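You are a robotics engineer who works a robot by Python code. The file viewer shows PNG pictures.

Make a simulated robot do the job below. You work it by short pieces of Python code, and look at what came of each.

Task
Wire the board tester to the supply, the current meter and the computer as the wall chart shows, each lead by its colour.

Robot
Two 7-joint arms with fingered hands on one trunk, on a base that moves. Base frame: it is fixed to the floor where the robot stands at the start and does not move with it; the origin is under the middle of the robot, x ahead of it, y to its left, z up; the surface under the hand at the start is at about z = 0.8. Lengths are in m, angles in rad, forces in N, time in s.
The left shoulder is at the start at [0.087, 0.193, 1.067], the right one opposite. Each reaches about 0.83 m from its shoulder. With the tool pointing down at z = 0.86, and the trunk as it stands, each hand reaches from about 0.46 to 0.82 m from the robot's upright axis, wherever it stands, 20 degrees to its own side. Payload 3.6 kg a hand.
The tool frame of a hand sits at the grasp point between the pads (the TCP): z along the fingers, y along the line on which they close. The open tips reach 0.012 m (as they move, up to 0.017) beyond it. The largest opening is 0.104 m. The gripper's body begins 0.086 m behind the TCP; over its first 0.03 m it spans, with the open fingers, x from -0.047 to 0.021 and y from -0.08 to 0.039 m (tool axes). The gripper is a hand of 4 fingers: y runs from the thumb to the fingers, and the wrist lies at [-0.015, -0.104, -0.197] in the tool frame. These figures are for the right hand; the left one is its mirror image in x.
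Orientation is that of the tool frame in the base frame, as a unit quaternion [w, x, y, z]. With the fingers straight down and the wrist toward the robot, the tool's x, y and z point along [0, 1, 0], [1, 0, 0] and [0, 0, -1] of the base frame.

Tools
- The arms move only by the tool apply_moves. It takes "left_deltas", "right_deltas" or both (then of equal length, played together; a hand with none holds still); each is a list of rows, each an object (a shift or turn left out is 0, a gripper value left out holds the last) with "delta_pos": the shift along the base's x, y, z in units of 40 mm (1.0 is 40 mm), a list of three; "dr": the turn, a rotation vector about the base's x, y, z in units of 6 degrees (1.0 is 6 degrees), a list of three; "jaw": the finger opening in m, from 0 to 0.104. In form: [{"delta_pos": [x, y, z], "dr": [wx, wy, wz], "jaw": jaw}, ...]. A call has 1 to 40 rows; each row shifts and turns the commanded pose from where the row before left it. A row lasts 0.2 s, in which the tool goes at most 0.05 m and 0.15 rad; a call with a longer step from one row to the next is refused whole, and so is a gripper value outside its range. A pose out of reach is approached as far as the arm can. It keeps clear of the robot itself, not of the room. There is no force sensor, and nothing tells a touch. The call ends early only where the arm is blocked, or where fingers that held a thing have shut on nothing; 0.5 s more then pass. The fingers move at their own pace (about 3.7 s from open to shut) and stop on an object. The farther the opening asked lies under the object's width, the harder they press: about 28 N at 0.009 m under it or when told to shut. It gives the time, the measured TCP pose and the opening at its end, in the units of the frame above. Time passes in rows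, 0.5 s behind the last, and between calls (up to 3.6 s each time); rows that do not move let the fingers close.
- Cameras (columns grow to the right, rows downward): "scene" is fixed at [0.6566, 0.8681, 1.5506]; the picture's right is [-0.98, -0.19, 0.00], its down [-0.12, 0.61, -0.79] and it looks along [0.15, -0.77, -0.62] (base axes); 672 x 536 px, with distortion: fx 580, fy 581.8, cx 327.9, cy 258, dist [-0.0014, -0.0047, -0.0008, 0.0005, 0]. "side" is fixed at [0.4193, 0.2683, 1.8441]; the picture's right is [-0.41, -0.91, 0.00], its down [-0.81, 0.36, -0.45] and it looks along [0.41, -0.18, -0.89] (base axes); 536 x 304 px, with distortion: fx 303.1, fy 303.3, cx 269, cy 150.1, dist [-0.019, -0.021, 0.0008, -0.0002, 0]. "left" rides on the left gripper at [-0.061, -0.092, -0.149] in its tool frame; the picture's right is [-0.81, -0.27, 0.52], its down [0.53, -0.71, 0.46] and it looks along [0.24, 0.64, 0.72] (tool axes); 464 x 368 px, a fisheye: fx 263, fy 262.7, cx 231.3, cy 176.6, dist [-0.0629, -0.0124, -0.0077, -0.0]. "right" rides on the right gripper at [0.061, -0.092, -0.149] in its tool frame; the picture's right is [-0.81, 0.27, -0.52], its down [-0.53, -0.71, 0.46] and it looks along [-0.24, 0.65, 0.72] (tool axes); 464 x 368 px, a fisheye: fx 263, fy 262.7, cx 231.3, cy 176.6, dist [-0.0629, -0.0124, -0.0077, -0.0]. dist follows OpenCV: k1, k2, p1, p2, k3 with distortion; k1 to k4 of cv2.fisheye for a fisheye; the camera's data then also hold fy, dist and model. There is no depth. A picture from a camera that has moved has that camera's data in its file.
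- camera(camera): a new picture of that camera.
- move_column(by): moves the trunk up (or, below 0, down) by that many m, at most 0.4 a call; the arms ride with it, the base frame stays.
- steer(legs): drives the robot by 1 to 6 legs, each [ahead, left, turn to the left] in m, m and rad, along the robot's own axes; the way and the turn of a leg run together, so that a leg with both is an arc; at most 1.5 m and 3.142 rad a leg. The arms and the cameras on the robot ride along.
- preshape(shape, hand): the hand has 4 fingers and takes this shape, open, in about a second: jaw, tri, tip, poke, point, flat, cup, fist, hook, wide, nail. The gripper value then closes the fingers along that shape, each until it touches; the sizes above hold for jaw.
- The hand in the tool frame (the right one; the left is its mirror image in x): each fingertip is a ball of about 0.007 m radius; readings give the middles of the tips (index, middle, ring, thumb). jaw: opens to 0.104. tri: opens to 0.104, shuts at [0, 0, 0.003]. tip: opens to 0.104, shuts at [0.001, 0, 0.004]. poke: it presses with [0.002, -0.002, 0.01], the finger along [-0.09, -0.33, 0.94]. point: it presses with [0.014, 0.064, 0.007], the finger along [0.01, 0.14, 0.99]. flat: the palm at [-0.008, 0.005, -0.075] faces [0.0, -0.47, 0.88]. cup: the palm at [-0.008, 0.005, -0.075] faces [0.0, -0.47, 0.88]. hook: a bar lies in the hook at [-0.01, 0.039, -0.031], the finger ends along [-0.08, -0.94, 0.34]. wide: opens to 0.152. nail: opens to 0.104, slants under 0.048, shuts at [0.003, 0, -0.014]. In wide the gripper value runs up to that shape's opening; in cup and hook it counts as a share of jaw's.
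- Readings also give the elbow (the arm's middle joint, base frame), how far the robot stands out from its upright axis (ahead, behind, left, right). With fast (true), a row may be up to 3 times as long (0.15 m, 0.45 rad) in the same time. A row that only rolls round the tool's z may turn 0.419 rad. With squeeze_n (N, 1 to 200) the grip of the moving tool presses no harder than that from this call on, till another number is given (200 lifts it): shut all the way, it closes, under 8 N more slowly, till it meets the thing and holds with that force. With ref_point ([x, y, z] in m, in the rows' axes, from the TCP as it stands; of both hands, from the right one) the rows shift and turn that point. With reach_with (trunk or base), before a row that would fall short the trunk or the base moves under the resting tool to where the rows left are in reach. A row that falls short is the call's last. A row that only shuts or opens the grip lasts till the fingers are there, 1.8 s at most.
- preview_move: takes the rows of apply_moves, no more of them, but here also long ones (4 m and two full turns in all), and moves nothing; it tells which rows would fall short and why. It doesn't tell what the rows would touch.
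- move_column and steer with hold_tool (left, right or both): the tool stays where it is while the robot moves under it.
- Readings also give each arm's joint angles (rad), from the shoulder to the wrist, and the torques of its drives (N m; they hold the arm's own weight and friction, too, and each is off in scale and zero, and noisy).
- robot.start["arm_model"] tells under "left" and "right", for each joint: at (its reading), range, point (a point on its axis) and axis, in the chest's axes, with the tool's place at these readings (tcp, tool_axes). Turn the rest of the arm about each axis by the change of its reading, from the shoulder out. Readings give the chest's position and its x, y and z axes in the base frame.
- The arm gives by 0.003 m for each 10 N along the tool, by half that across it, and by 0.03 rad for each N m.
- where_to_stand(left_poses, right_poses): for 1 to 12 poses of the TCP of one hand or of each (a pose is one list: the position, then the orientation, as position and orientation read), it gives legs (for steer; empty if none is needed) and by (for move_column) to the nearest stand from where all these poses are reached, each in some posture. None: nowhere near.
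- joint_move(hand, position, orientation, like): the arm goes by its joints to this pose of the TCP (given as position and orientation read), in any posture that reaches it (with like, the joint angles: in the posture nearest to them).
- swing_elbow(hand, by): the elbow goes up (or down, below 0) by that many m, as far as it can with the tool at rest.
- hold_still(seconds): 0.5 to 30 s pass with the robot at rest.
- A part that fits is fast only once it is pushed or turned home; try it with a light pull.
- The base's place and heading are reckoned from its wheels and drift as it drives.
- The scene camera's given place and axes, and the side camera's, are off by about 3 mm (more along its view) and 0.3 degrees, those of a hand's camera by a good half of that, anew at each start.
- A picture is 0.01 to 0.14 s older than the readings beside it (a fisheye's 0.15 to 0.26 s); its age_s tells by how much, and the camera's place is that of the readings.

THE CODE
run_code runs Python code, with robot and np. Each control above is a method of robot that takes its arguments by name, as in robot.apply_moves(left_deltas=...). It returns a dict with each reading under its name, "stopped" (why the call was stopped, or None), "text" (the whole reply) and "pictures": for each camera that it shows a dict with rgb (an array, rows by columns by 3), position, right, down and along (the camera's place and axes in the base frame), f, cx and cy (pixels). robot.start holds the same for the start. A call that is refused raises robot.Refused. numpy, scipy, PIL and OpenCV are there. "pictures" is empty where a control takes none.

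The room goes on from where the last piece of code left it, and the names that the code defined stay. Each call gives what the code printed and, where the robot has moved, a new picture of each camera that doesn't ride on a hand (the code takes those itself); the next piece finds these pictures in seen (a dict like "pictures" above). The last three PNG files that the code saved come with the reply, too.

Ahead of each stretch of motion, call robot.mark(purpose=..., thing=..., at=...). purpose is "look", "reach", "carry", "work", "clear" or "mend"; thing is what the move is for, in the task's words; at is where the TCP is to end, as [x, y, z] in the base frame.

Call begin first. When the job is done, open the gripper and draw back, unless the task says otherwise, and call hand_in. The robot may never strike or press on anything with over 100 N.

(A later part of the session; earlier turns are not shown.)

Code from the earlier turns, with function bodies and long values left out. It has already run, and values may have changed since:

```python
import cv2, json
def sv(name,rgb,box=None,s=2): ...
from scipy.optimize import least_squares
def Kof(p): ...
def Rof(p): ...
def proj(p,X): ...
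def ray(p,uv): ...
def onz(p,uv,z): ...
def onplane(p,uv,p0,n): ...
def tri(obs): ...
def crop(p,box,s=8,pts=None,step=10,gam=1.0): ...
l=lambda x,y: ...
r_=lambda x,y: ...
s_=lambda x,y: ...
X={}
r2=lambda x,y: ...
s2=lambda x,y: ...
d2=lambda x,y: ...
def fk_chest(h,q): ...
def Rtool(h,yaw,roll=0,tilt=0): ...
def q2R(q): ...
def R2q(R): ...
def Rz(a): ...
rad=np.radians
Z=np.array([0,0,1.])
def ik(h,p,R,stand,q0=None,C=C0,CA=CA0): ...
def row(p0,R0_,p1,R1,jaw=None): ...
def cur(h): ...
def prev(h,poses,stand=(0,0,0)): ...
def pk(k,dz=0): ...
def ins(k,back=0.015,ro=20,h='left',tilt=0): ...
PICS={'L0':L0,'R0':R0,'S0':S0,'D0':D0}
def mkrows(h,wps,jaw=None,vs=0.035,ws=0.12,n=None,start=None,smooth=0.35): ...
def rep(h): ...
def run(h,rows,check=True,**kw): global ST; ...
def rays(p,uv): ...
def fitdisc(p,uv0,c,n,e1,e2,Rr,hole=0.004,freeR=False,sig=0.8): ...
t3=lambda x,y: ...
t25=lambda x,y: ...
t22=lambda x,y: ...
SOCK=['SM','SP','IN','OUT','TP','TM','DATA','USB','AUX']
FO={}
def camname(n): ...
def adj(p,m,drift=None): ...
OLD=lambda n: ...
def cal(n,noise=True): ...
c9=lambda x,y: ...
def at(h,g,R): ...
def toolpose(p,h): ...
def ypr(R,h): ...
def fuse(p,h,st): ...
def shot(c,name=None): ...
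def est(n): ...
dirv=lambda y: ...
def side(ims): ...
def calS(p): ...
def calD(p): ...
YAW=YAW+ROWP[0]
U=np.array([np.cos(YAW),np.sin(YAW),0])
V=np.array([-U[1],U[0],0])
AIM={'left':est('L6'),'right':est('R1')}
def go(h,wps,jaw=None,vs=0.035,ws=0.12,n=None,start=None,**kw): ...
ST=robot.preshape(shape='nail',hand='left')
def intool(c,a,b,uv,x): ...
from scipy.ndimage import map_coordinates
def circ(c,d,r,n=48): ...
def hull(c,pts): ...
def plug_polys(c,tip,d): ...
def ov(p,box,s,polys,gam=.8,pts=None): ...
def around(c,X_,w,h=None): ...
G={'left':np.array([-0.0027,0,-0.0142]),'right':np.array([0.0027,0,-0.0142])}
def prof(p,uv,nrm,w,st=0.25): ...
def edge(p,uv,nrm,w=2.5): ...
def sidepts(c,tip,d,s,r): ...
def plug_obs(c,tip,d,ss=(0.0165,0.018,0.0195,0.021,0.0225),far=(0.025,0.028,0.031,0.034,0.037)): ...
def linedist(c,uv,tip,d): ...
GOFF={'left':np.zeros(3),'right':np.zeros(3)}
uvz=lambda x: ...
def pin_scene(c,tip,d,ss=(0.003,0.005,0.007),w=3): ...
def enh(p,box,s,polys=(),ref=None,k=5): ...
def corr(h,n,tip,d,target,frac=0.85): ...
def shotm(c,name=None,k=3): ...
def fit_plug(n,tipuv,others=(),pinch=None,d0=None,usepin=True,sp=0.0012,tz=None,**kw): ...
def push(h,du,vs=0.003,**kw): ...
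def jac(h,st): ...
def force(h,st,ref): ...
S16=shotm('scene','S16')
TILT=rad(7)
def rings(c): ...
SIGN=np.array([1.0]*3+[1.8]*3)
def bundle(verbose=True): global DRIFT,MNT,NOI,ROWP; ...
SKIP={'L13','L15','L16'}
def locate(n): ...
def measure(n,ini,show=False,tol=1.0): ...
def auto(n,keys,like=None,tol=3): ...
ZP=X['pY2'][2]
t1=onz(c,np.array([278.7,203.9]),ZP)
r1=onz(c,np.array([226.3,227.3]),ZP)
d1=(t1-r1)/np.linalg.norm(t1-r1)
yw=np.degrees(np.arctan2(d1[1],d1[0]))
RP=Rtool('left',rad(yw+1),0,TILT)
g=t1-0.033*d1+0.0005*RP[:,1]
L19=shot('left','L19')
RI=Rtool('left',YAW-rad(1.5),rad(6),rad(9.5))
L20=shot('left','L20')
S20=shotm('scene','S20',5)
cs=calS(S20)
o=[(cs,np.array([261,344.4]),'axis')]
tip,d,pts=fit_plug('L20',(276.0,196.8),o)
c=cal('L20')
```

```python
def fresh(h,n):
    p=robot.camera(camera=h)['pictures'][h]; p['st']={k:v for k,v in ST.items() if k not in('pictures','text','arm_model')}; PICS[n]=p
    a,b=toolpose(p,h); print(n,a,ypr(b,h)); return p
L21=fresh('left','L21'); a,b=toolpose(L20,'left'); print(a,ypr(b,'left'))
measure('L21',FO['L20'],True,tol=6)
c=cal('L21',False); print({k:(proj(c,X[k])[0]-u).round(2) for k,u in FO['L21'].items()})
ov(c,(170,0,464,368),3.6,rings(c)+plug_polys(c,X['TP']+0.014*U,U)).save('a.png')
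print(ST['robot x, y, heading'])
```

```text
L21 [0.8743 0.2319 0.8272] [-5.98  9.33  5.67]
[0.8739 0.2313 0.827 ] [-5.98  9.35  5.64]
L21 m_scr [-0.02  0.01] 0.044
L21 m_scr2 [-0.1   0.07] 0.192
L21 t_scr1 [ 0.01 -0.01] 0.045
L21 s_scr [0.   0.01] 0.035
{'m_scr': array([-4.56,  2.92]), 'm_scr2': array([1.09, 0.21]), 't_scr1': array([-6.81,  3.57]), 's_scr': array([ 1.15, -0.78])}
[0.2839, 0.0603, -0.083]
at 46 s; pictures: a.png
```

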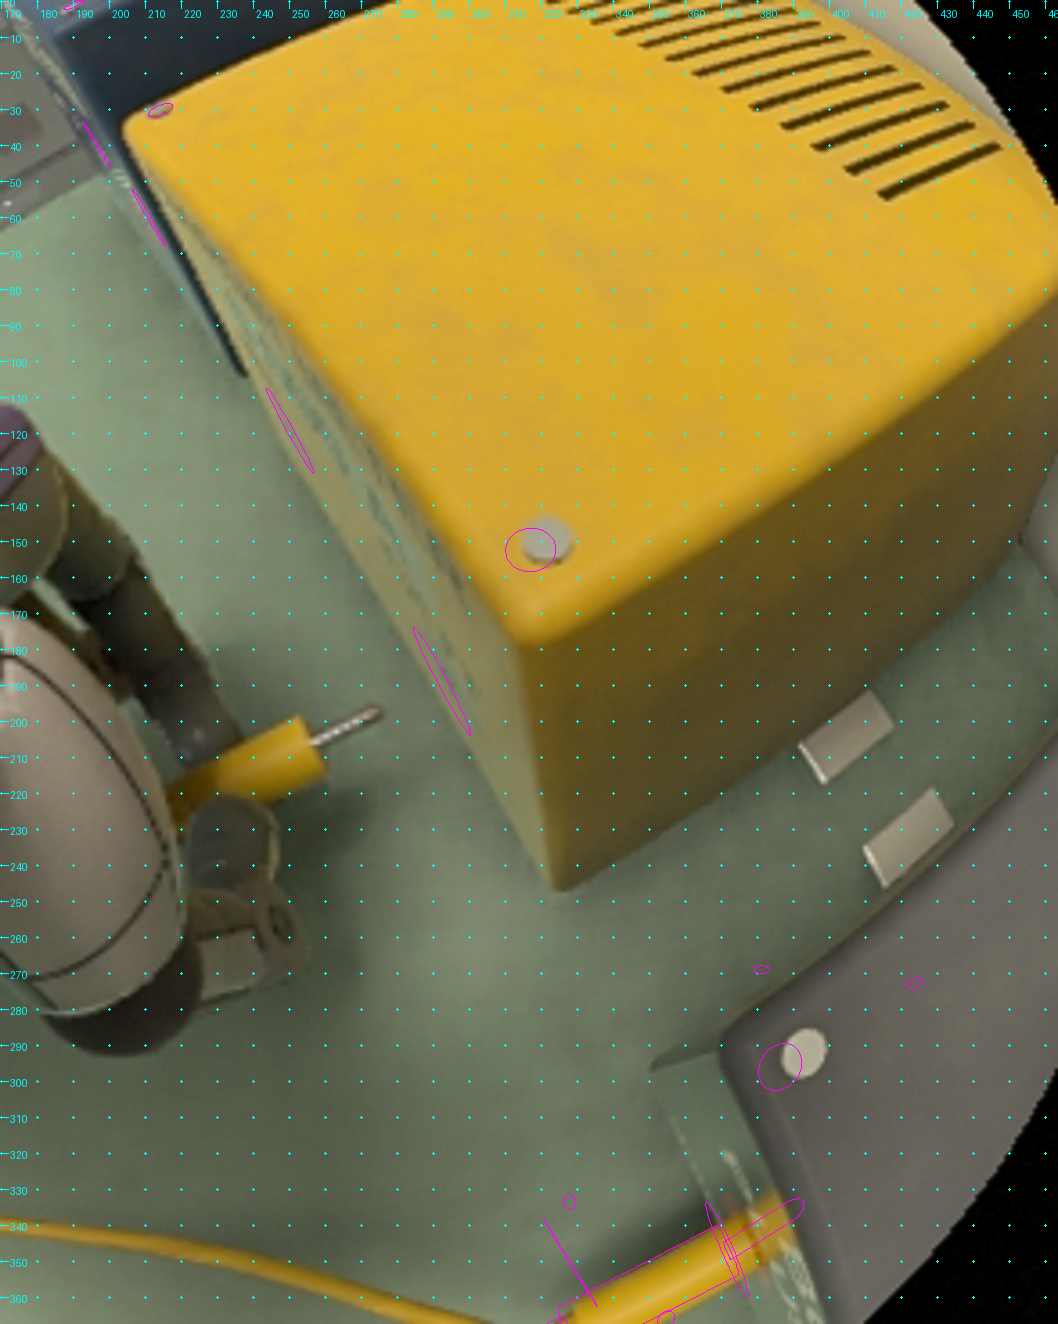

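```python
from scipy.ndimage import gaussian_filter
PATCH={}
def rect(c,ctr,e1,e2,hs,res=0.0004):
    t=np.arange(-hs,hs+1e-9,res); A,B=np.meshgrid(t,t); Q=ctr+A.reshape(-1,1)*e1+B.reshape(-1,1)*e2; uv=proj(c,Q)
    g=np.asarray(c['rgb'],float).mean(2); ok=(uv[:,0].min()>0)&(uv[:,1].min()>0)&(uv[:,0].max()<g.shape[1]-1)&(uv[:,1].max()<g.shape[0]-1)
    if c['model']=='fisheye': ok&=np.hypot(uv[:,0]-c['cx'],uv[:,1]-c['cy']).max()<256
    ok&=((ctr-c['position'])@c['along'])>0.4*np.linalg.norm(ctr-c['position'])
    return map_coordinates(g,[uv[:,1],uv[:,0]],order=3,mode='nearest').reshape(A.shape),ok
def addpatch(k,n,uv,z,hs=0.008):
    c=cal(n); ctr=onz(c,np.array(uv,float),z); T,ok=rect(c,ctr,U,V,hs); PATCH[k]=(T,hs); X[k]=ctr; FO[n][k]=np.array(uv,float); print(k,ctr,ok)
def matchpatch(c,k,sr=0.0032,thr=0.85):
    T,hs=PATCH[k]; ctr=X[k].copy()
    for it in range(2):
        I,_=rect(c,ctr,U,V,hs+sr); ok=rect(c,ctr,U,V,hs)[1]
        if not ok: return None
        r=cv2.matchTemplate(gaussian_filter(I,1).astype(np.float32),gaussian_filter(T,1).astype(np.float32),cv2.TM_CCOEFF_NORMED); j,i=np.unravel_index(r.argmax(),r.shape)
        if min(i,j)==0 or max(i,j)==r.shape[0]-1: return None
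        pa=lambda a,b,c_:0.5*(a-c_)/(a-2*b+c_); m=(r.shape[0]-1)/2
        ctr=ctr+0.0004*((i+pa(*r[j,i-1:i+2])-m)*U+(j+pa(*r[j-1:j+2,i])-m)*V)
    return proj(c,ctr)[0] if r.max()>thr else None
def patches(n,**kw):
    c=cal(n); got=[]
    for k in PATCH:
        u=matchpatch(c,k,**kw)
        if u is not None: FO.setdefault(n,{})[k]=u; got.append(k)
    return got
SIGN=np.array([1.3]*3+[3,3,7.])
locate('L20')
zm=X['m_scr'][2]-0.0005; zt=X['t_scr1'][2]-0.0005
addpatch('mv1','L20',(418,51),zm); addpatch('mv2','L20',(366,17),zm,0.007); 
addpatch('tab1','L20',(405,204.5),0.802,0.013); addpatch('tab2','L20',(417,231),0.802,0.008)
addpatch('tv1','L12',t3(1200,222),zt); addpatch('tv2','L12',t3(1305,172),zt); addpatch('chip1','L12',t3(1136,485),X['b1'][2]+.002,0.005); addpatch('chip2','L12',t3(1245,645),X['b1'][2]+.002,0.005)
del PATCH['mv2'],X['mv2'],FO['L20']['mv2']
del FO['L21']
for n in ['L1','L2','L3','L6','L7','L11','L12','L14','L17','L20','R1','R17','S0']: print(n,patches(n))
del FO['L20']['s_scr']
bundle()
tip,d,pts=fit_plug('L20',(276.0,196.8),[(calS(S20),np.array([261,344.4]),'axis')]); print(uvz(tip-X['OUT']))
c=cal('L20'); ov(c,(170,0,464,368),3.6,rings(c)+plug_polys(c,X['TP']+0.014*U,U)).save('a.png')
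```

```text
L20 noise [-1.33 -0.03  1.09  3.81 -0.53 17.95] res sig [-0.7  0.3  1.5  0.4 -0.2 -0.2 -0.8 -1.1] pose [0.8725 0.2334 0.8271]
mv1 [1.01   0.2091 0.9131] True
mv2 [1.0142 0.2519 0.9131] True
tab1 [0.9879 0.1761 0.802 ] True
tab2 [0.9825 0.1528 0.802 ] True
tv1 [0.998  0.1001 0.8937] True
tv2 [1.0405 0.094  0.8937] True
chip1 [0.9426 0.0703 0.8966] True
chip2 [0.9399 0.0424 0.8966] True
L1 ['mv1', 'tv1', 'tv2', 'chip1', 'chip2']
L2 ['mv1', 'tv1', 'tv2', 'chip1', 'chip2']
L3 ['mv1', 'tv1', 'tv2', 'chip1', 'chip2']
L6 ['mv1', 'tab1']
L7 ['mv1', 'chip1', 'chip2']
L11 ['tv1', 'chip1']
L12 ['tv1', 'tv2', 'chip1', 'chip2']
L14 ['tv1', 'tv2', 'chip1', 'chip2']
L17 ['tab1']
L20 ['mv1', 'tab1', 'tab2']
R1 ['mv1', 'tv1', 'tv2', 'chip1', 'chip2']
R17 ['mv1', 'tv1', 'tv2', 'chip1', 'chip2']
S0 ['mv1', 'tv1', 'chip1', 'chip2']
left [-0.71  0.76  1.64  1.25  1.01  0.39]
right [ 0.37 -0.84 -1.46  1.47  0.83 -0.15]
scene [ 0.04 -1.38  1.83  0.09 -1.96  1.49]
side [-0.3   0.14  0.42 -2.01  0.53 -0.79]
drift [ 4.0886 -1.7269  2.006 ] row [1.4236 7.1487 1.1703]
L0 [ 0.2  0.1  0.  -0.7  0.7 -0.8] rms 0.09 {}
R0 [ 0.  -0.5 -0.1  1.2  0.6  1. ] rms 0.15 {'m_scr': array([0.1, 0.6])}
S0 [ 0.  -0.3  0.2  0.  -0.5  2. ] rms 0.11 {}
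D0 [-0.1  0.   0.  -0.5  0.1 -1.1] rms 0.17 {}
L1 [-0.6  0.5 -1.7 -0.3  0.7 -2.2] rms 0.09 {}
R1 [ 0.2  0.1 -0.7  0.5 -0.5 -0.7] rms 0.11 {}
L2 [ 0.4 -0.2  0.6 -0.7 -0.3 -0.9] rms 0.14 {}
L3 [-0.1  0.3  0.1 -1.6 -0.8 -0.3] rms 0.11 {}
L4 [-0.2 -0.1  0.3  1.7 -0.  -1.4] rms 0.15 {}
L6 [ 0.3  0.4  0.6 -0.3 -0.6 -1. ] rms 0.16 {'m_scr2': array([-0.2,  0.5])}
L7 [-0.5 -1.   0.2  0.9  0.7 -2.2] rms 0.12 {}
L11 [ 0.7  0.4  1.2 -0.6 -1.6 -1. ] rms 0.12 {}
L12 [ 0.3 -0.4  1.  -0.4 -0.2 -0.8] rms 0.09 {}
L14 [ 0.7  0.1 -0.1 -0.4 -0.7  0.3] rms 0.1 {}
R17 [ 0.  -0.2  0.2 -0.2  0.7 -1.1] rms 0.08 {}
L17 [-0.3  0.4 -2.6 -0.3 -0.2 -0.5] rms 0.12 {}
L20 [-1.5  0.1  1.1  3.9  3.5 12.8] rms 0.22 {}
SM [0.942  0.4735 0.8432] [0.8944 0.5584 0.8432]
SP [0.9357 0.4034 0.8432] [0.8946 0.488  0.8432]
IN [0.9257 0.2939 0.8431] [0.8946 0.378  0.8431]
OUT [0.9193 0.2242 0.8432] [0.8947 0.308  0.8432]
TP [0.9089 0.1116 0.8432] [0.8948 0.1949 0.8432]
TM [0.9033 0.0497 0.843 ] [0.8948 0.1328 0.843 ]
DATA [ 0.8977 -0.0123  0.8433] [0.895  0.0705 0.8433]
USB [ 0.8876 -0.1247  0.8432] [ 0.8953 -0.0423  0.8432]
AUX [ 0.8811 -0.1951  0.8432] [ 0.8954 -0.113   0.8432]
plug yaw-YAW 0.60 pitch -3.79 r 5.50 tip in tool [-0.0357 -0.001  -0.0071] axis-pinch in tool [ 0.0001 -0.0007  0.0004] len 0.0334
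  res [ 0.  -0.4  0.2  0.2  0.3 -0.1 -0.1  0.5 -0.  -0.1  0.2 -0.2 -0.6  0.1 -0.5  0.5 -0.1 -0.5 -0.4 -0.6 -0.5 -1.4 -0.   0.3 -0.6  0.  -0. ]
[-0.0128  0.0033 -0.0037]
at 46 s; pictures: a.png
```

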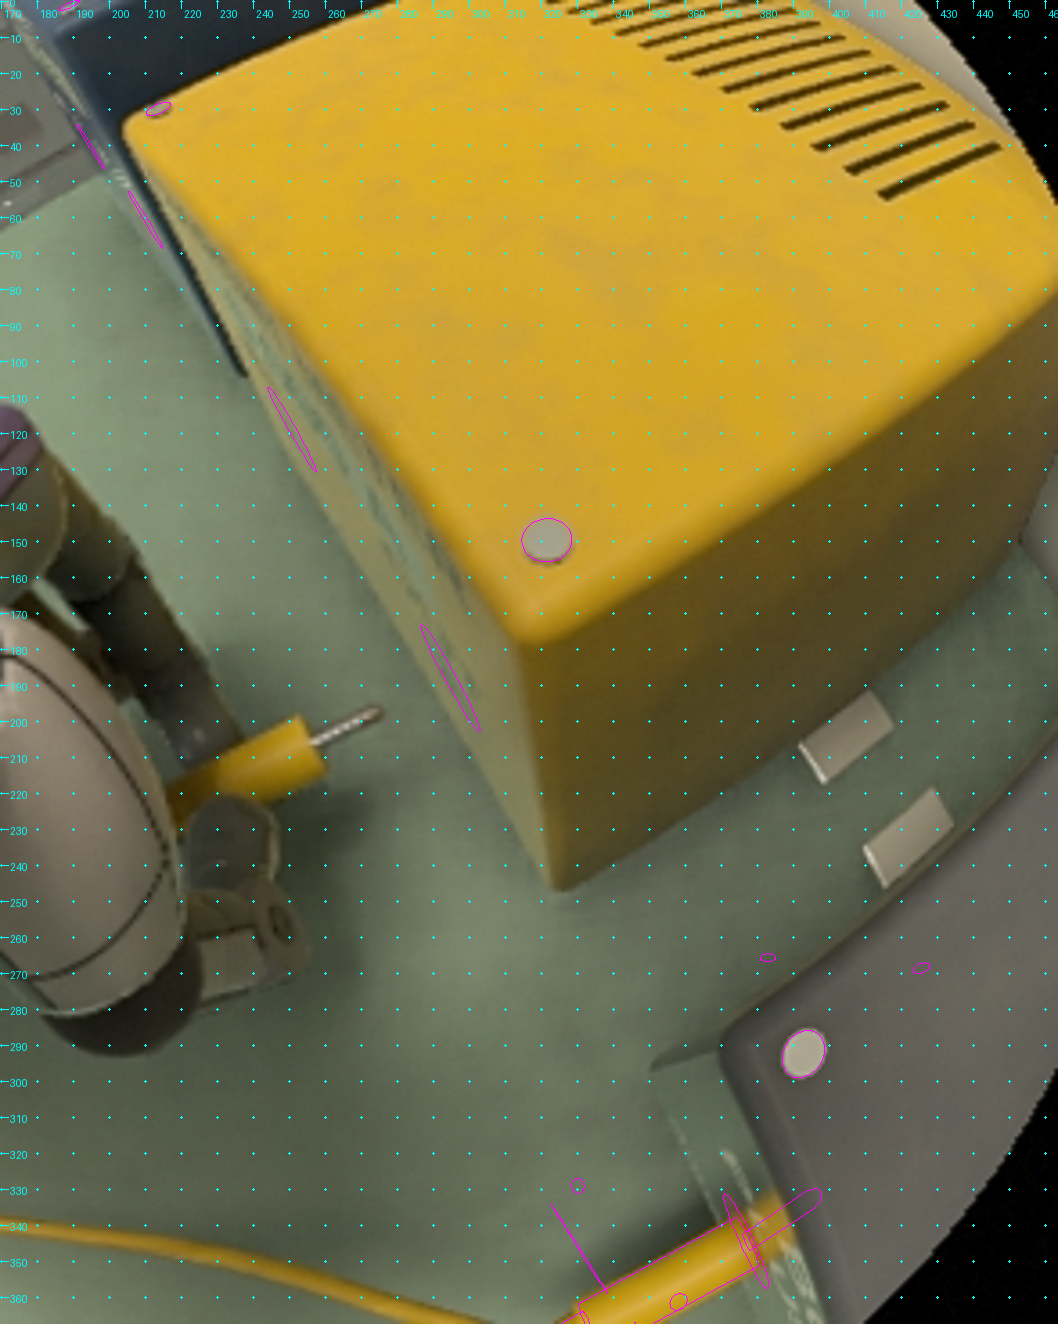

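```python
TZ=(est('L20')[1].T@(tip-est('L20')[0]))[2]
go('left',[corr('left','L20',tip,d,X['OUT']-0.005*U)],vs=0.004)
L22=fresh('left','L22'); S22=shotm('scene','S22',5); cs=calS(S22)
def autoall(n,keys,like=None):
    auto(n,keys,like); print(patches(n)); locate(n)
autoall('L22',['m_scr','t_scr1','m_scr2'],'L20')
def fit_plug(n,tipuv,others=(),pinch=None,usepin=True,sp=0.0012,tz=None,**kw):
    c=cal(n); h=camname(n); a,b=est(n); ft=np.array(PICS[n]['st'][h+'_fingertips']); tipuv=np.array(tipuv,float)
    gp=a+b@((ft[0]+ft[3])/2+GOFF[h] if pinch is None else pinch)
    d=b[:,0]*(1 if h=='right' else -1); v=ray(c,tipuv); tip=c['position']+v*((gp+0.032*d-c['position'])@v); d=(tip-gp)/np.linalg.norm(tip-gp)
    ax=tipuv-proj(c,gp)[0]; ax/=np.linalg.norm(ax)
    for it in range(4):
        E,Pm=plug_obs(c,tip,d,**kw)
        def un(x): return x[:3]*1e-3,np.array([np.cos(x[3])*np.cos(x[4]),np.sin(x[3])*np.cos(x[4]),np.sin(x[4])])
        def f(x):
            t,d=un(x); r=[(abs(linedist(c,uv,t,d))-x[5]*1e-3)/(0.0002 if s<.024 else .0004) for s,uv in E]
            if usepin: r+=[linedist(c,uv,t,d)/0.0003 for s,uv in Pm]
            r+=[(proj(c,t)[0]-tipuv)@ax/0.5]+list(np.cross(gp-t,d)/sp)+[(x[5]-5.5)/.2]
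            for cc,uv,kind in others: r+=list((proj(cc,t)[0]-uv)/0.6) if kind=='tip' else [linedist(cc,np.array(uv,float),t,d)/0.0005]
            if tz is not None: r.append(((b.T@(t-a))[2]-tz[0])/tz[1])
            return np.array(r)
        so=least_squares(f,np.r_[tip*1e3,np.arctan2(d[1],d[0]),np.arcsin(d[2]),5.5],loss='soft_l1'); tip,d=un(so.x)
    print('plug yaw-YAW %.2f pitch %.2f r %.2f'%(np.degrees(so.x[3]-YAW),np.degrees(so.x[4]),so.x[5]),'tip in tool',b.T@(tip-a),'px',proj(c,tip)[0].round(1),'axis-pinch in tool',b.T@(tip+d*((gp-tip)@d)-gp),'len %.4f'%((tip-gp)@d)); print('  res',so.fun.round(1))
    return tip,d,[uv for s,uv in E+Pm]
tip,d,pts=fit_plug('L22',(276.0,196.8),tz=(TZ,0.0007)); print(uvz(tip-X['OUT']))
c=cal('L22')
side([ov(c,(210,170,310,240),8,plug_polys(c,tip,d)+rings(c)[3:4],pts=pts),enh(cs,around(cs,tip,10),30,plug_polys(cs,tip,d),ref=S16,k=6)]).save('a.png')
```

```text
left t 47.1 p [0.8804 0.2259 0.8286] yaw -6.40 pitch 12.99 roll 5.75 w 0.0061 stopped None
  tips [[-0.0039, 0.0083, -0.0141], [0.0096, -0.0017, -0.0591], [0.0245, -0.004, -0.066], [-0.0024, -0.0128, -0.0156]]
  q [2.323, 0.651, -1.904, 1.731, 1.203, -1.691, 2.686] tau [15.72, 0.09, 6.64, -0.49, -0.57, -0.38, -0.05] elbow [0.6697, 0.393, 1.0978] chest [0.3588, 0.0535, 1.0785]
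  aim [0.8801 0.2233 0.8309] [-6.3  12.66  6.04]
L22 [0.8802 0.2275 0.8295] [-6.43 12.97  5.75]
L22 noise [ 1.28  0.45  0.67 -0.31  0.18 -0.87] res sig [ 0.4  0.1 -0.2 -0.2 -0.1  0.1] pose [0.8811 0.2269 0.8283]
L22 noise [ 1.28  0.45  0.67 -0.31  0.18 -0.87] res sig [ 0.4  0.1 -0.2 -0.2 -0.1  0.1] pose [0.8811 0.2269 0.8283]
['mv1', 'tab1', 'tab2']
L22 noise [ 2.02  0.08  0.55 -2.23 -8.46  5.64] res sig [ 0.6  0.   1.2 -0.4 -0.1  0.7  0.6 -1.  -0.4 -0.5 -3.1  1.4] pose [0.8802 0.2273 0.8288]
plug yaw-YAW 0.64 pitch -0.52 r 5.40 tip in tool [-0.0356 -0.001  -0.0071] px [275.7 196.1] axis-pinch in tool [ 0.0001 -0.0005  0.0004] len 0.0334
  res [-0.1 -0.2  0.3  0.1  0.4 -0.1 -0.1 -0.1  0.1 -0.2  0.1 -0.3 -0.7 -0.2 -0.3  0.4  0.2 -0.1 -0.   0.2  0.   0.   0.3 -0.5 -0.5 -0. ]
[-0.0059 -0.0015  0.0002]
at 47 s; pictures: scene, side, a.png
```

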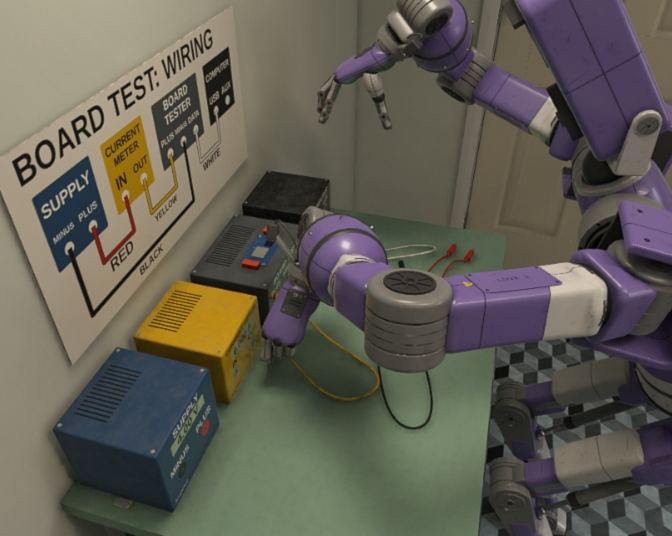

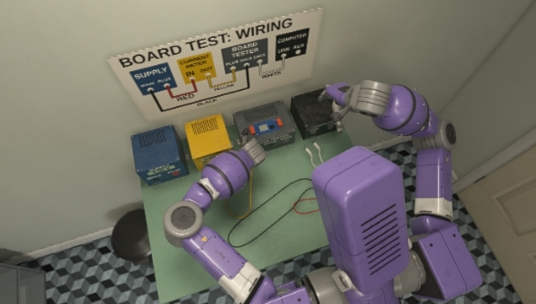

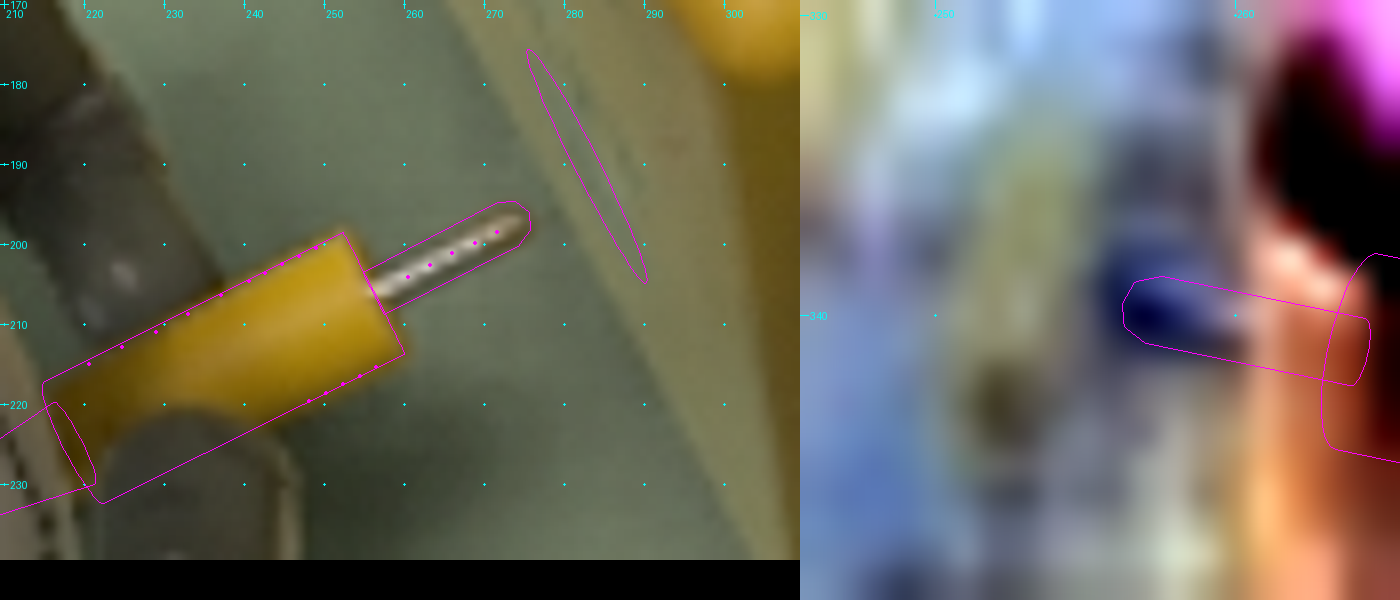

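```python
del PATCH['tab2']
for n in FO: FO[n].pop('tab2',None)
bundle(False); print(NOI['L20']*1e3,NOI['L22']*1e3)
tip,d,pts=fit_plug('L22',(276.0,196.8),tz=(TZ,0.0007)); e=uvz(tip-X['OUT']); print(e)
assert abs(e[1]+0.0015)<0.001
w1=corr('left','L22',tip,d,X['OUT']-0.003*U,frac=0.5)
robot.mark(purpose='work',thing='yellow plug into current meter OUT',at=(w1[0]+0.017*U).tolist())
go('left',[w1,(w1[0]+0.008*U,w1[1])],vs=0.003)
L23=fresh('left','L23'); autoall('L23',['m_scr','t_scr1','m_scr2'],'L22')
print(uvz(est('L23')[0]-est('L22')[0]),force('left',L23['st'],L22['st']))
c=cal('L23'); side([crop(L22,(210,175,300,240),8,gam=.7),ov(c,(210,175,300,240),8,plug_polys(c,X['OUT']+0.005*U,U),gam=.7)]).save('a.png')
```

```text
[-1.8311  0.1706  1.0415  4.2692  5.1867 11.9633] [ 1.5257  0.2335  0.6093 -1.4485 -3.9756  2.4415]
plug yaw-YAW 0.63 pitch -0.16 r 5.40 tip in tool [-0.0357 -0.001  -0.0071] px [275.7 196.1] axis-pinch in tool [ 0.0001 -0.0005  0.0005] len 0.0335
  res [-0.1 -0.2  0.3  0.1  0.4 -0.1 -0.1 -0.1  0.1 -0.2  0.1 -0.3 -0.7 -0.2 -0.3  0.4  0.2 -0.1 -0.   0.2  0.   0.   0.3 -0.5 -0.5 -0. ]
[-0.0055 -0.0015  0.    ]
left t 48.6 p [0.8917 0.2273 0.8301] yaw -6.61 pitch 12.79 roll 5.96 w 0.006 stopped None
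  tips [[-0.0039, 0.0083, -0.0141], [0.0096, -0.0017, -0.0591], [0.0245, -0.004, -0.066], [-0.0017, -0.0117, -0.0161]]
  q [2.318, 0.639, -1.899, 1.688, 1.197, -1.679, 2.651] tau [17.41, -0.59, 7.46, -1.02, -1.24, 0.2, -0.05] elbow [0.668, 0.386, 1.0972] chest [0.3585, 0.0536, 1.0785]
  aim [0.8908 0.224  0.8308] [-6.62 12.74  6.04]
L23 [0.8902 0.2283 0.8293] [-6.85 12.92  5.8 ]
L23 noise [ 1.46  0.45  0.4  -1.83  0.45 -7.24] res sig [ 0.2 -0.2  0.1  0.  -0.1  0.4] pose [0.8914 0.2271 0.8282]
L23 noise [ 1.46  0.45  0.4  -1.83  0.46 -7.2 ] res sig [ 0.2 -0.2  0.1  0.  -0.1  0.4] pose [0.8914 0.2271 0.8282]
['mv1', 'tab1']
L23 noise [ 1.39  0.4   0.39 -2.05  0.72 -7.78] res sig [ 0.4  0.   0.1  0.2  0.2  0.4 -0.4 -0.4 -0.1  0.1] pose [0.8914 0.2272 0.8282]
[ 0.0107  0.001  -0.0004] [ 3.5 -1.   0.8]
at 49 s; pictures: scene, side, a.png
```

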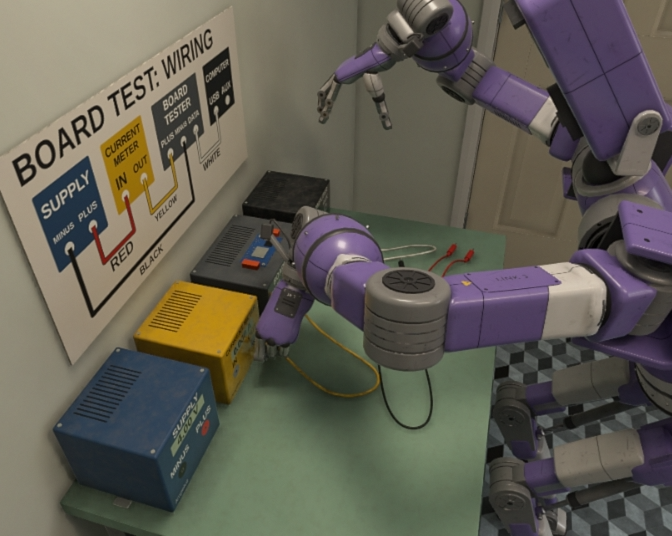

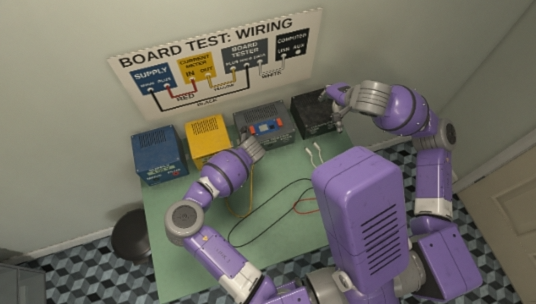

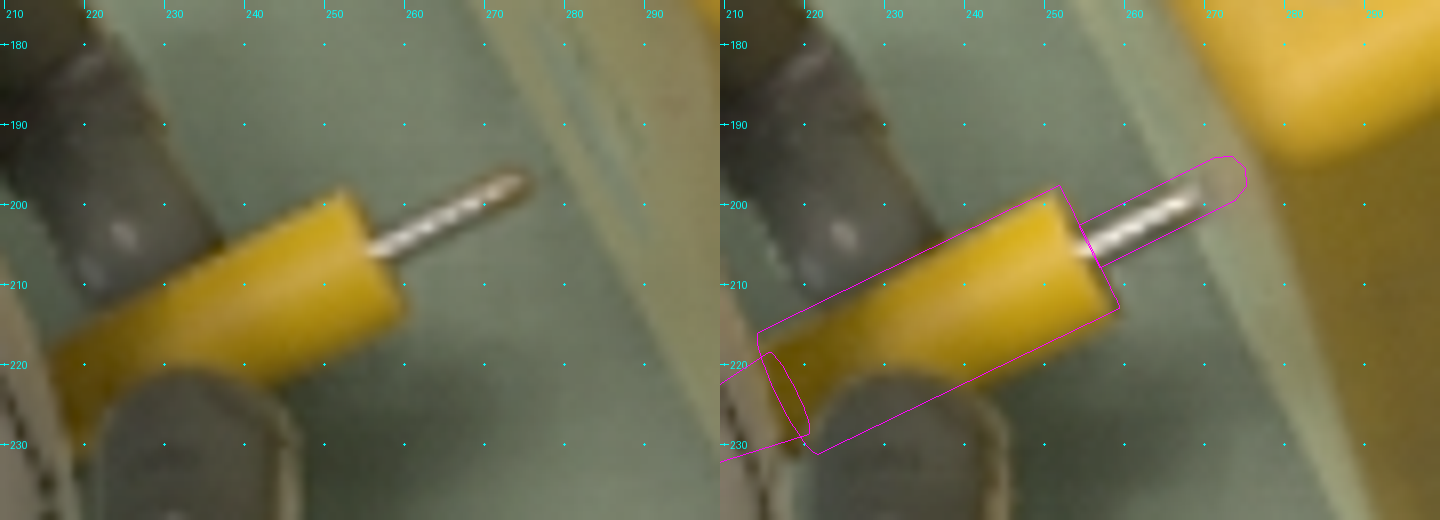

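```python
push('left',0.0158,vs=0.003,squeeze_n=24)
L24=fresh('left','L24'); autoall('L24',['m_scr','t_scr1','m_scr2'],'L23')
print(uvz(est('L24')[0]-est('L23')[0]),force('left',L24['st'],L22['st']))
c=cal('L24'); ov(c,(200,175,290,250),10,plug_polys(c,X['OUT']+0.014*U,U),gam=.7).save('a.png')
```

```text
left t 50.4 p [0.9004 0.2274 0.831 ] yaw -6.76 pitch 12.78 roll 5.72 w 0.0057 stopped None
  tips [[-0.0039, 0.0083, -0.0141], [0.0096, -0.0017, -0.0591], [0.0245, -0.004, -0.066], [0.0008, -0.0117, -0.016]]
  q [2.321, 0.616, -1.909, 1.63, 1.206, -1.658, 2.618] tau [19.75, -1.34, 8.82, -4.93, -3.83, 1.85, 0.33] elbow [0.6701, 0.3784, 1.096] chest [0.3563, 0.0543, 1.0778]
  aim [0.9065 0.2226 0.8308] [-6.62 12.74  6.04]
L24 [0.9017 0.2268 0.8306] [-6.77 12.86  5.73]
drop m_scr [ 7.9765 -0.8217]
drop t_scr1 [ 8.3088 -1.533 ]
L24 noise [ 0.33 -2.59 -0.96  2.18  0.13  2.6 ] res sig [ 0.  -0.3] pose [0.9035 0.2283 0.8327]
drop m_scr [6.5472 2.7331]
drop t_scr1 [ 6.376  -5.4993]
drop m_scr2 [2.1908 3.7504]
Traceback (most recent call last):
  File "code43", line 6, in autoall
    auto(n,keys,like); print(patches(n)); locate(n)
    ~~~~^^^^^^^^^^^^^
  File "code38", line 60, in auto
    locate(n)
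    ~~~~~~^^^
  File "code38", line 43, in locate
    so=least_squares(f,np.zeros(6),loss='soft_l1',f_scale=2); NOI[n]=so.x*1e-3
  File "code38", line 40, in f
    c=adj(PICS[n],MNT[camname(n)]+x*1e-3); XX=np.array([X[k] for k in ks]); sg=np.hypot(.2,263*0.0002/np.linalg.norm(XX-c['position'],axis=1))
                                                                                                                     ~~^~~~~~~~~~~~~~
ValueError: operands could not be broadcast together with shapes (0,) (3,)
at 50 s; pictures: scene, side
```

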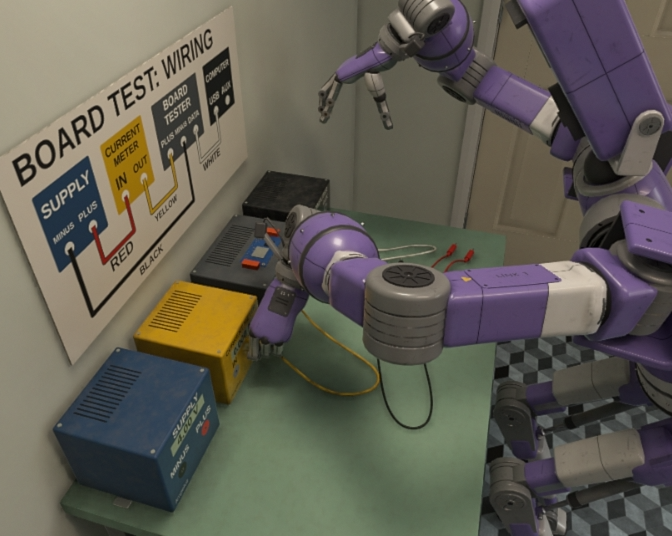

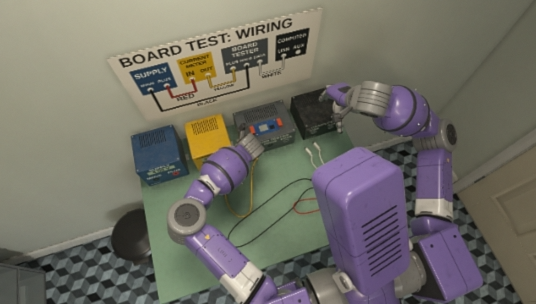

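```python
def auto(n,keys,like=None,tol=3):
    NOI[n]=np.zeros(6)
    for it in range(2):
        c=cal(n); ini={k:proj(c,X[k])[0] for k in keys}; FO[n]={}; measure(n,ini,False,tol=99)
        for k in list(FO[n]):
            if np.linalg.norm(FO[n][k]-ini[k])>(tol if it else 12): print('drop',k,FO[n][k]-ini[k]); del FO[n][k]
        got=patches(n)
        if FO[n]: locate(n)
    print(list(FO[n]))
autoall=auto
auto('L24',['m_scr','t_scr1','m_scr2'])
print(uvz(est('L24')[0]-est('L23')[0]),force('left',L24['st'],L22['st']))
c=cal('L24'); ov(c,(200,175,290,250),10,plug_polys(c,X['OUT']+0.009*U,U),gam=.7).save('a.png')
```

```text
L24 noise [-1.47  0.72  0.87 -1.7   0.65 -3.96] res sig [ 0.1 -0.1 -0.5 -0.1 -0.1  0.6  0.3 -0.4  0.1  0.1] pose [0.9001 0.2271 0.8298]
L24 noise [-1.47  0.72  0.88 -1.73  0.58 -3.93] res sig [ 0.2 -0.1 -0.4 -0.1 -0.   0.6  0.3 -0.5  0.   0.1] pose [0.9001 0.2271 0.8298]
['m_scr', 't_scr1', 'm_scr2', 'mv1', 'tab1']
[0.0087 0.0008 0.0016] [19.1  0.2 -1.5]
at 50 s; pictures: a.png
```

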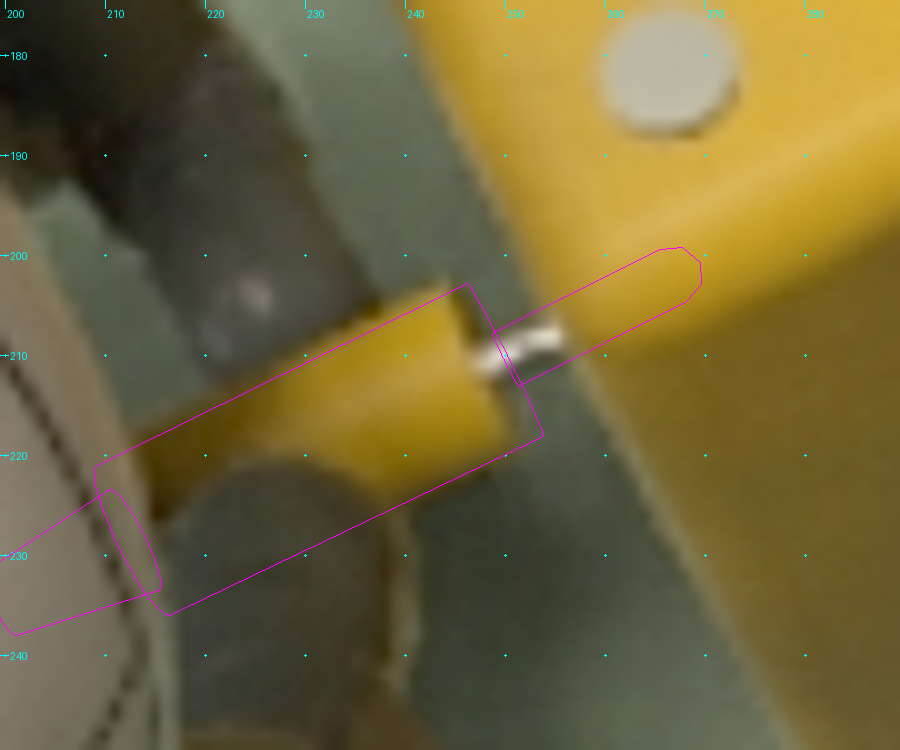

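```python
def nudge(h,du,dv=0,dz=0,dyaw=0,vs=0.002,**kw):
    p,R=AIM[h]; gp=p+R@G[h]; R2=Rz(rad(dyaw))@R
    go(h,[(gp+(du*U+dv*V+dz*Z)*1e-3-R2@G[h],R2)],vs=vs,**kw)
nudge('left',2,-0.5,-1.5,dyaw=1.5)
L25=fresh('left','L25'); auto('L25',['m_scr','t_scr1','m_scr2'])
print(uvz(est('L25')[0]-est('L23')[0]),force('left',L25['st'],L22['st']))
c=cal('L25'); ov(c,(200,175,290,250),10,plug_polys(c,X['OUT']+0.009*U,U),gam=.7).save('a.png')
```

```text
left t 51.2 p [0.9038 0.2258 0.8309] yaw -5.26 pitch 12.69 roll 5.65 w 0.0061 stopped None
  tips [[-0.0046, 0.0082, -0.0136], [0.0096, -0.0017, -0.0591], [0.0245, -0.004, -0.066], [0.0014, -0.0118, -0.0172]]
  q [2.316, 0.602, -1.906, 1.607, 1.213, -1.669, 2.632] tau [18.08, 0.0, 7.81, -4.25, -3.52, 1.96, 0.36] elbow [0.6713, 0.3756, 1.096] chest [0.3562, 0.0542, 1.0778]
  aim [0.9085 0.2219 0.8293] [-5.12 12.74  6.04]
L25 [0.9039 0.227  0.8309] [-5.32 12.88  5.63]
L25 noise [-1.14  1.1   0.82 -1.41  1.38 -1.38] res sig [-0.   0.3 -0.3  0.   0.4  0.4 -0.1 -0.6  0.1  0. ] pose [0.9025 0.2268 0.8298]
L25 noise [-1.13  1.08  0.84 -1.5   1.3  -1.29] res sig [ 0.   0.3 -0.3  0.1  0.4  0.3 -0.2 -0.6  0.1  0.1] pose [0.9025 0.2268 0.8298]
['m_scr', 't_scr1', 'm_scr2', 'mv1', 'tab1']
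[0.0111 0.0007 0.0016] [18.7  0.7 -4.6]
at 51 s; pictures: scene, side, a.png
```

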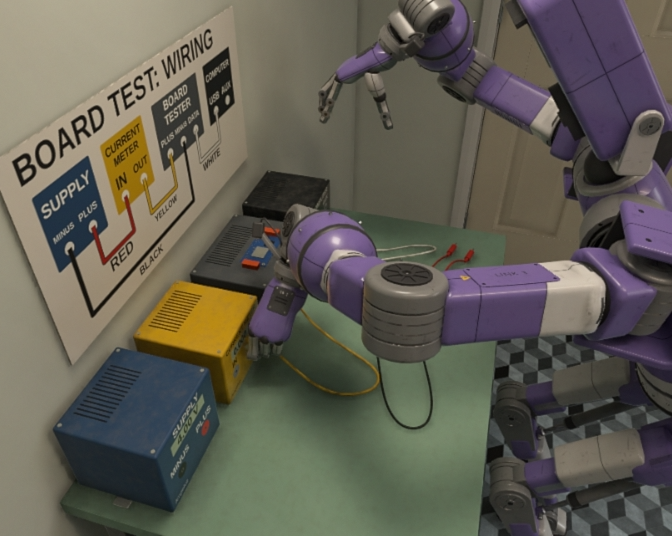

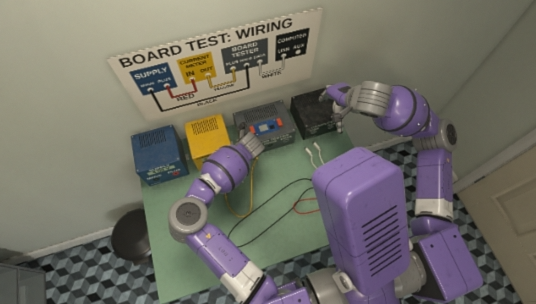

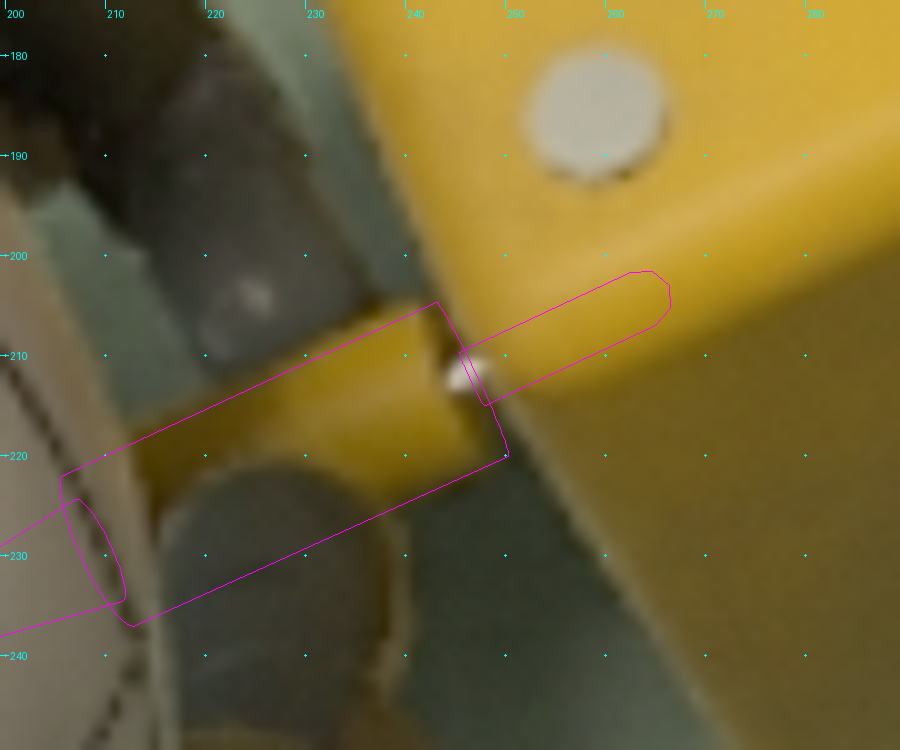

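```python
GOFF['left']=np.array([0,0,0.0016])
p,R=AIM['left']
go('left',[(p+0.0027*Z-0.001*U+0.0003*V,R),(p+0.0027*Z+0.004*U+0.0003*V,R)],vs=0.002,squeeze_n=200)
L26=fresh('left','L26'); auto('L26',['m_scr','t_scr1','m_scr2']); S26=shotm('scene','S26')
print(uvz(est('L26')[0]-est('L23')[0]),force('left',L26['st'],L22['st']))
c=cal('L26'); ov(c,(200,175,290,250),10,plug_polys(c,X['OUT']+0.009*U,U),gam=.7).save('a.png')
side([crop(seen['scene'],(240,325,310,385),10,gam=.6),crop(S26,(240,325,310,385),10,gam=.6)]).save('b.png')
```

```text
left t 52.5 p [0.9059 0.2263 0.8308] yaw -5.15 pitch 12.69 roll 5.67 w 0.0056 stopped None
  tips [[-0.0034, 0.009, -0.0144], [0.0096, -0.0017, -0.0591], [0.0245, -0.004, -0.066], [0.003, -0.0103, -0.0165]]
  q [2.313, 0.593, -1.901, 1.587, 1.213, -1.669, 2.62] tau [20.54, -1.54, 9.2, -4.93, -4.11, 2.11, 0.42] elbow [0.6748, 0.3769, 1.1001] chest [0.3561, 0.0543, 1.0778]
  aim [0.9125 0.2218 0.832 ] [-5.12 12.74  6.04]
L26 [0.9057 0.2273 0.8312] [-5.18 12.66  5.62]
L26 noise [ 0.12  0.67  0.22 -1.63  2.79 -3.28] res sig [ 0.4 -0.1 -0.8 -0.2 -0.1  0.7  0.5 -0.5  0.3  0.1] pose [0.9059 0.2264 0.8304]
L26 noise [ 0.12  0.67  0.22 -1.65  2.75 -3.27] res sig [ 0.4 -0.1 -0.8 -0.2 -0.1  0.7  0.4 -0.5  0.3  0.1] pose [0.9059 0.2264 0.8304]
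['m_scr', 't_scr1', 'm_scr2', 'mv1', 'tab1']
[0.0145 0.0006 0.0022] [20.4 -0.1 -0.6]
at 53 s; pictures: scene, side, a.png, b.png
```

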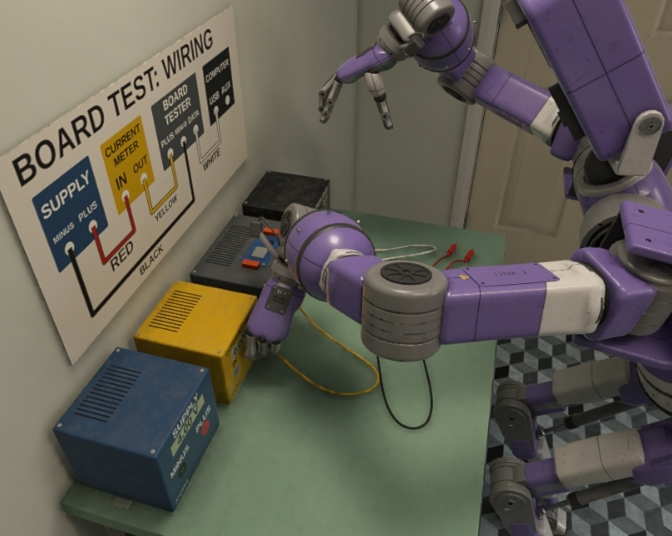

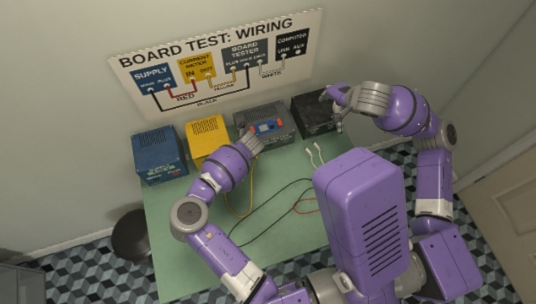

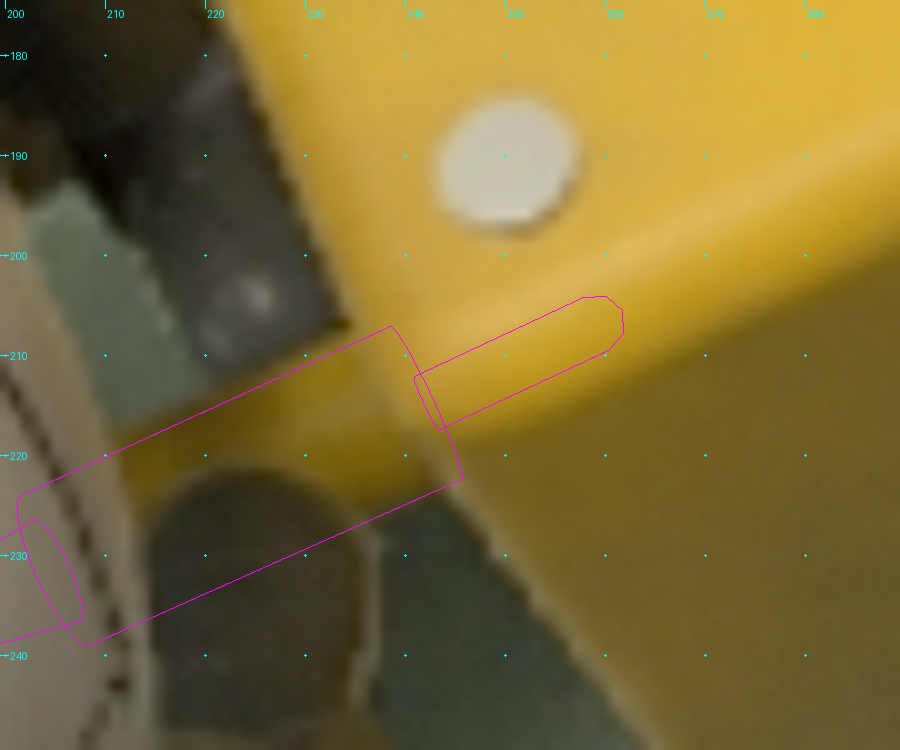

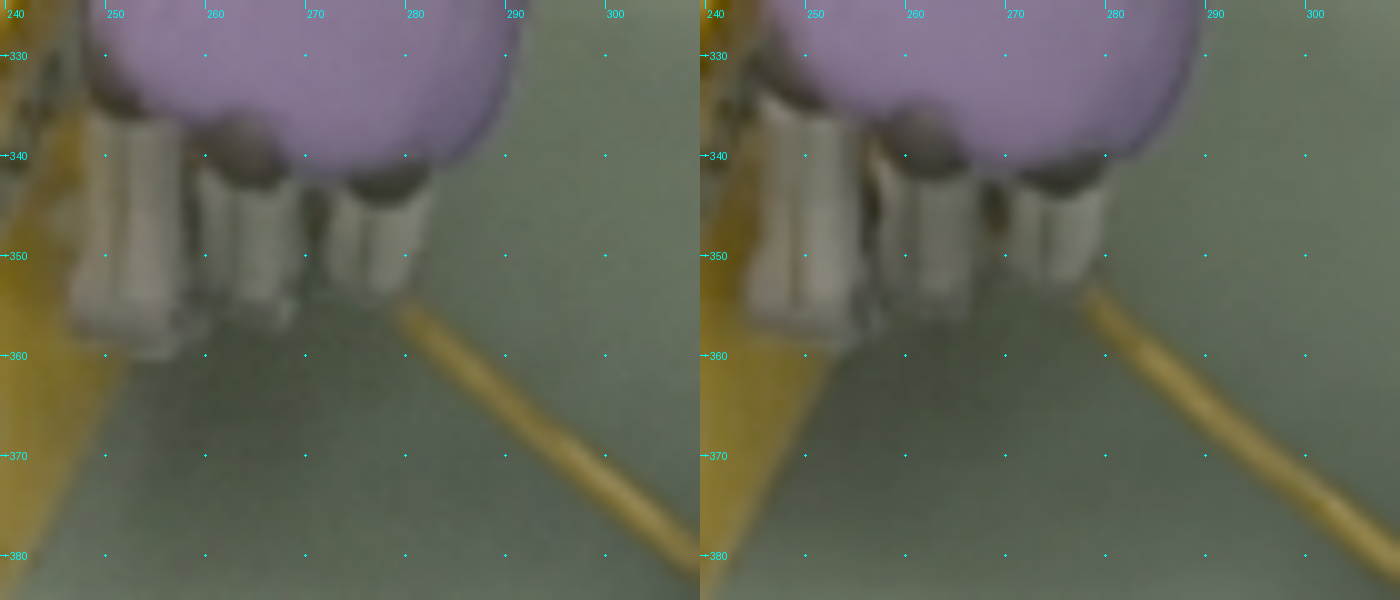

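```python
robot.mark(purpose='work',thing='yellow plug in current meter OUT: grip behind its shoulder to press it home',at=(AIM['left'][0]-0.031*U).tolist())
nudge('left',-7.5,0,-0.5,vs=0.004)
print(force('left',ST,L22['st']))
run('left',[{'jaw':0.018}],check=False)
a,b=cur('left'); gp=a+b@G['left']; print(uvz(gp-X['OUT']))
nudge('left',-40-(gp-X['OUT'])@U*1e3,vs=0.008)
L27=fresh('left','L27'); auto('L27',['m_scr','t_scr1','m_scr2']); S27=shotm('scene','S27',5); cs=calS(S27)
a,b=est('L27'); print(uvz(a+b@G['left']-X['OUT']))
c=cal('L27'); side([ov(c,(200,170,300,250),8,plug_polys(c,X['OUT']+0.0084*U,U),gam=.7),ov(cs,around(cs,X['OUT']-.01*U,14),22,plug_polys(cs,X['OUT']+0.0084*U,U))]).save('a.png')
```

```text
left t 53.4 p [0.905  0.2269 0.8306] yaw -4.88 pitch 13.02 roll 5.80 w 0.0055 stopped None
  tips [[-0.0034, 0.009, -0.0144], [0.0096, -0.0017, -0.0591], [0.0245, -0.004, -0.066], [0.0025, -0.0117, -0.017]]
  q [2.313, 0.602, -1.897, 1.604, 1.21, -1.674, 2.634] tau [17.04, -0.66, 7.4, -1.61, -1.38, 0.5, 0.0] elbow [0.6748, 0.3742, 1.0954] chest [0.3579, 0.0536, 1.0786]
  aim [0.9051 0.2225 0.8315] [-5.12 12.74  6.04]
[ 5.6 -0.8 -0.6]
left t 55.0 p [0.9068 0.2253 0.8306] yaw -5.24 pitch 12.81 roll 5.76 w 0.0195 stopped None
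  tips [[-0.0027, 0.0173, -0.014], [0.0087, -0.0046, -0.0483], [0.0247, -0.0081, -0.0564], [-0.0022, -0.0174, -0.0155]]
  q [2.311, 0.597, -1.897, 1.597, 1.21, -1.67, 2.627] tau [16.67, -0.09, 6.34, -0.81, -0.55, -0.47, -0.07] elbow [0.6758, 0.3765, 1.0968] chest [0.3584, 0.0536, 1.0785]
[-0.013   0.0014  0.0016]
left t 56.3 p [0.8791 0.2276 0.8312] yaw -5.24 pitch 12.92 roll 5.76 w 0.0188 stopped None
  tips [[-0.0027, 0.0173, -0.014], [0.009, -0.0036, -0.048], [0.0247, -0.0081, -0.0564], [-0.0022, -0.0174, -0.0155]]
  q [2.337, 0.648, -1.916, 1.733, 1.22, -1.696, 2.707] tau [15.72, -0.13, 6.51, -0.95, -0.51, -0.54, -0.05] elbow [0.6673, 0.3897, 1.0993] chest [0.358, 0.0549, 1.0774]
  aim [0.8782 0.225  0.8315] [-5.12 12.74  6.04]
L27 [0.8789 0.2281 0.8313] [-5.2  12.9   5.66]
L27 noise [ 3.09 -0.47 -0.09  0.3  -3.45 -8.08] res sig [  1.3  -0.9  -0.6  -1.4 -19.    0.4   2.6   1.4] pose [0.8816 0.2273 0.8308]
L27 noise [ 2.87 -0.95  0.77 -0.61  3.93 -2.27] res sig [-0.1 -0.1 -0.1 -0.1  0.4  0.6  0.3 -0.4  0.1 -0.1] pose [0.8825 0.2276 0.8301]
['m_scr', 't_scr1', 'm_scr2', 'mv1', 'tab1']
[-0.0375  0.0015  0.0011]
at 56 s; pictures: scene, side, a.png
```

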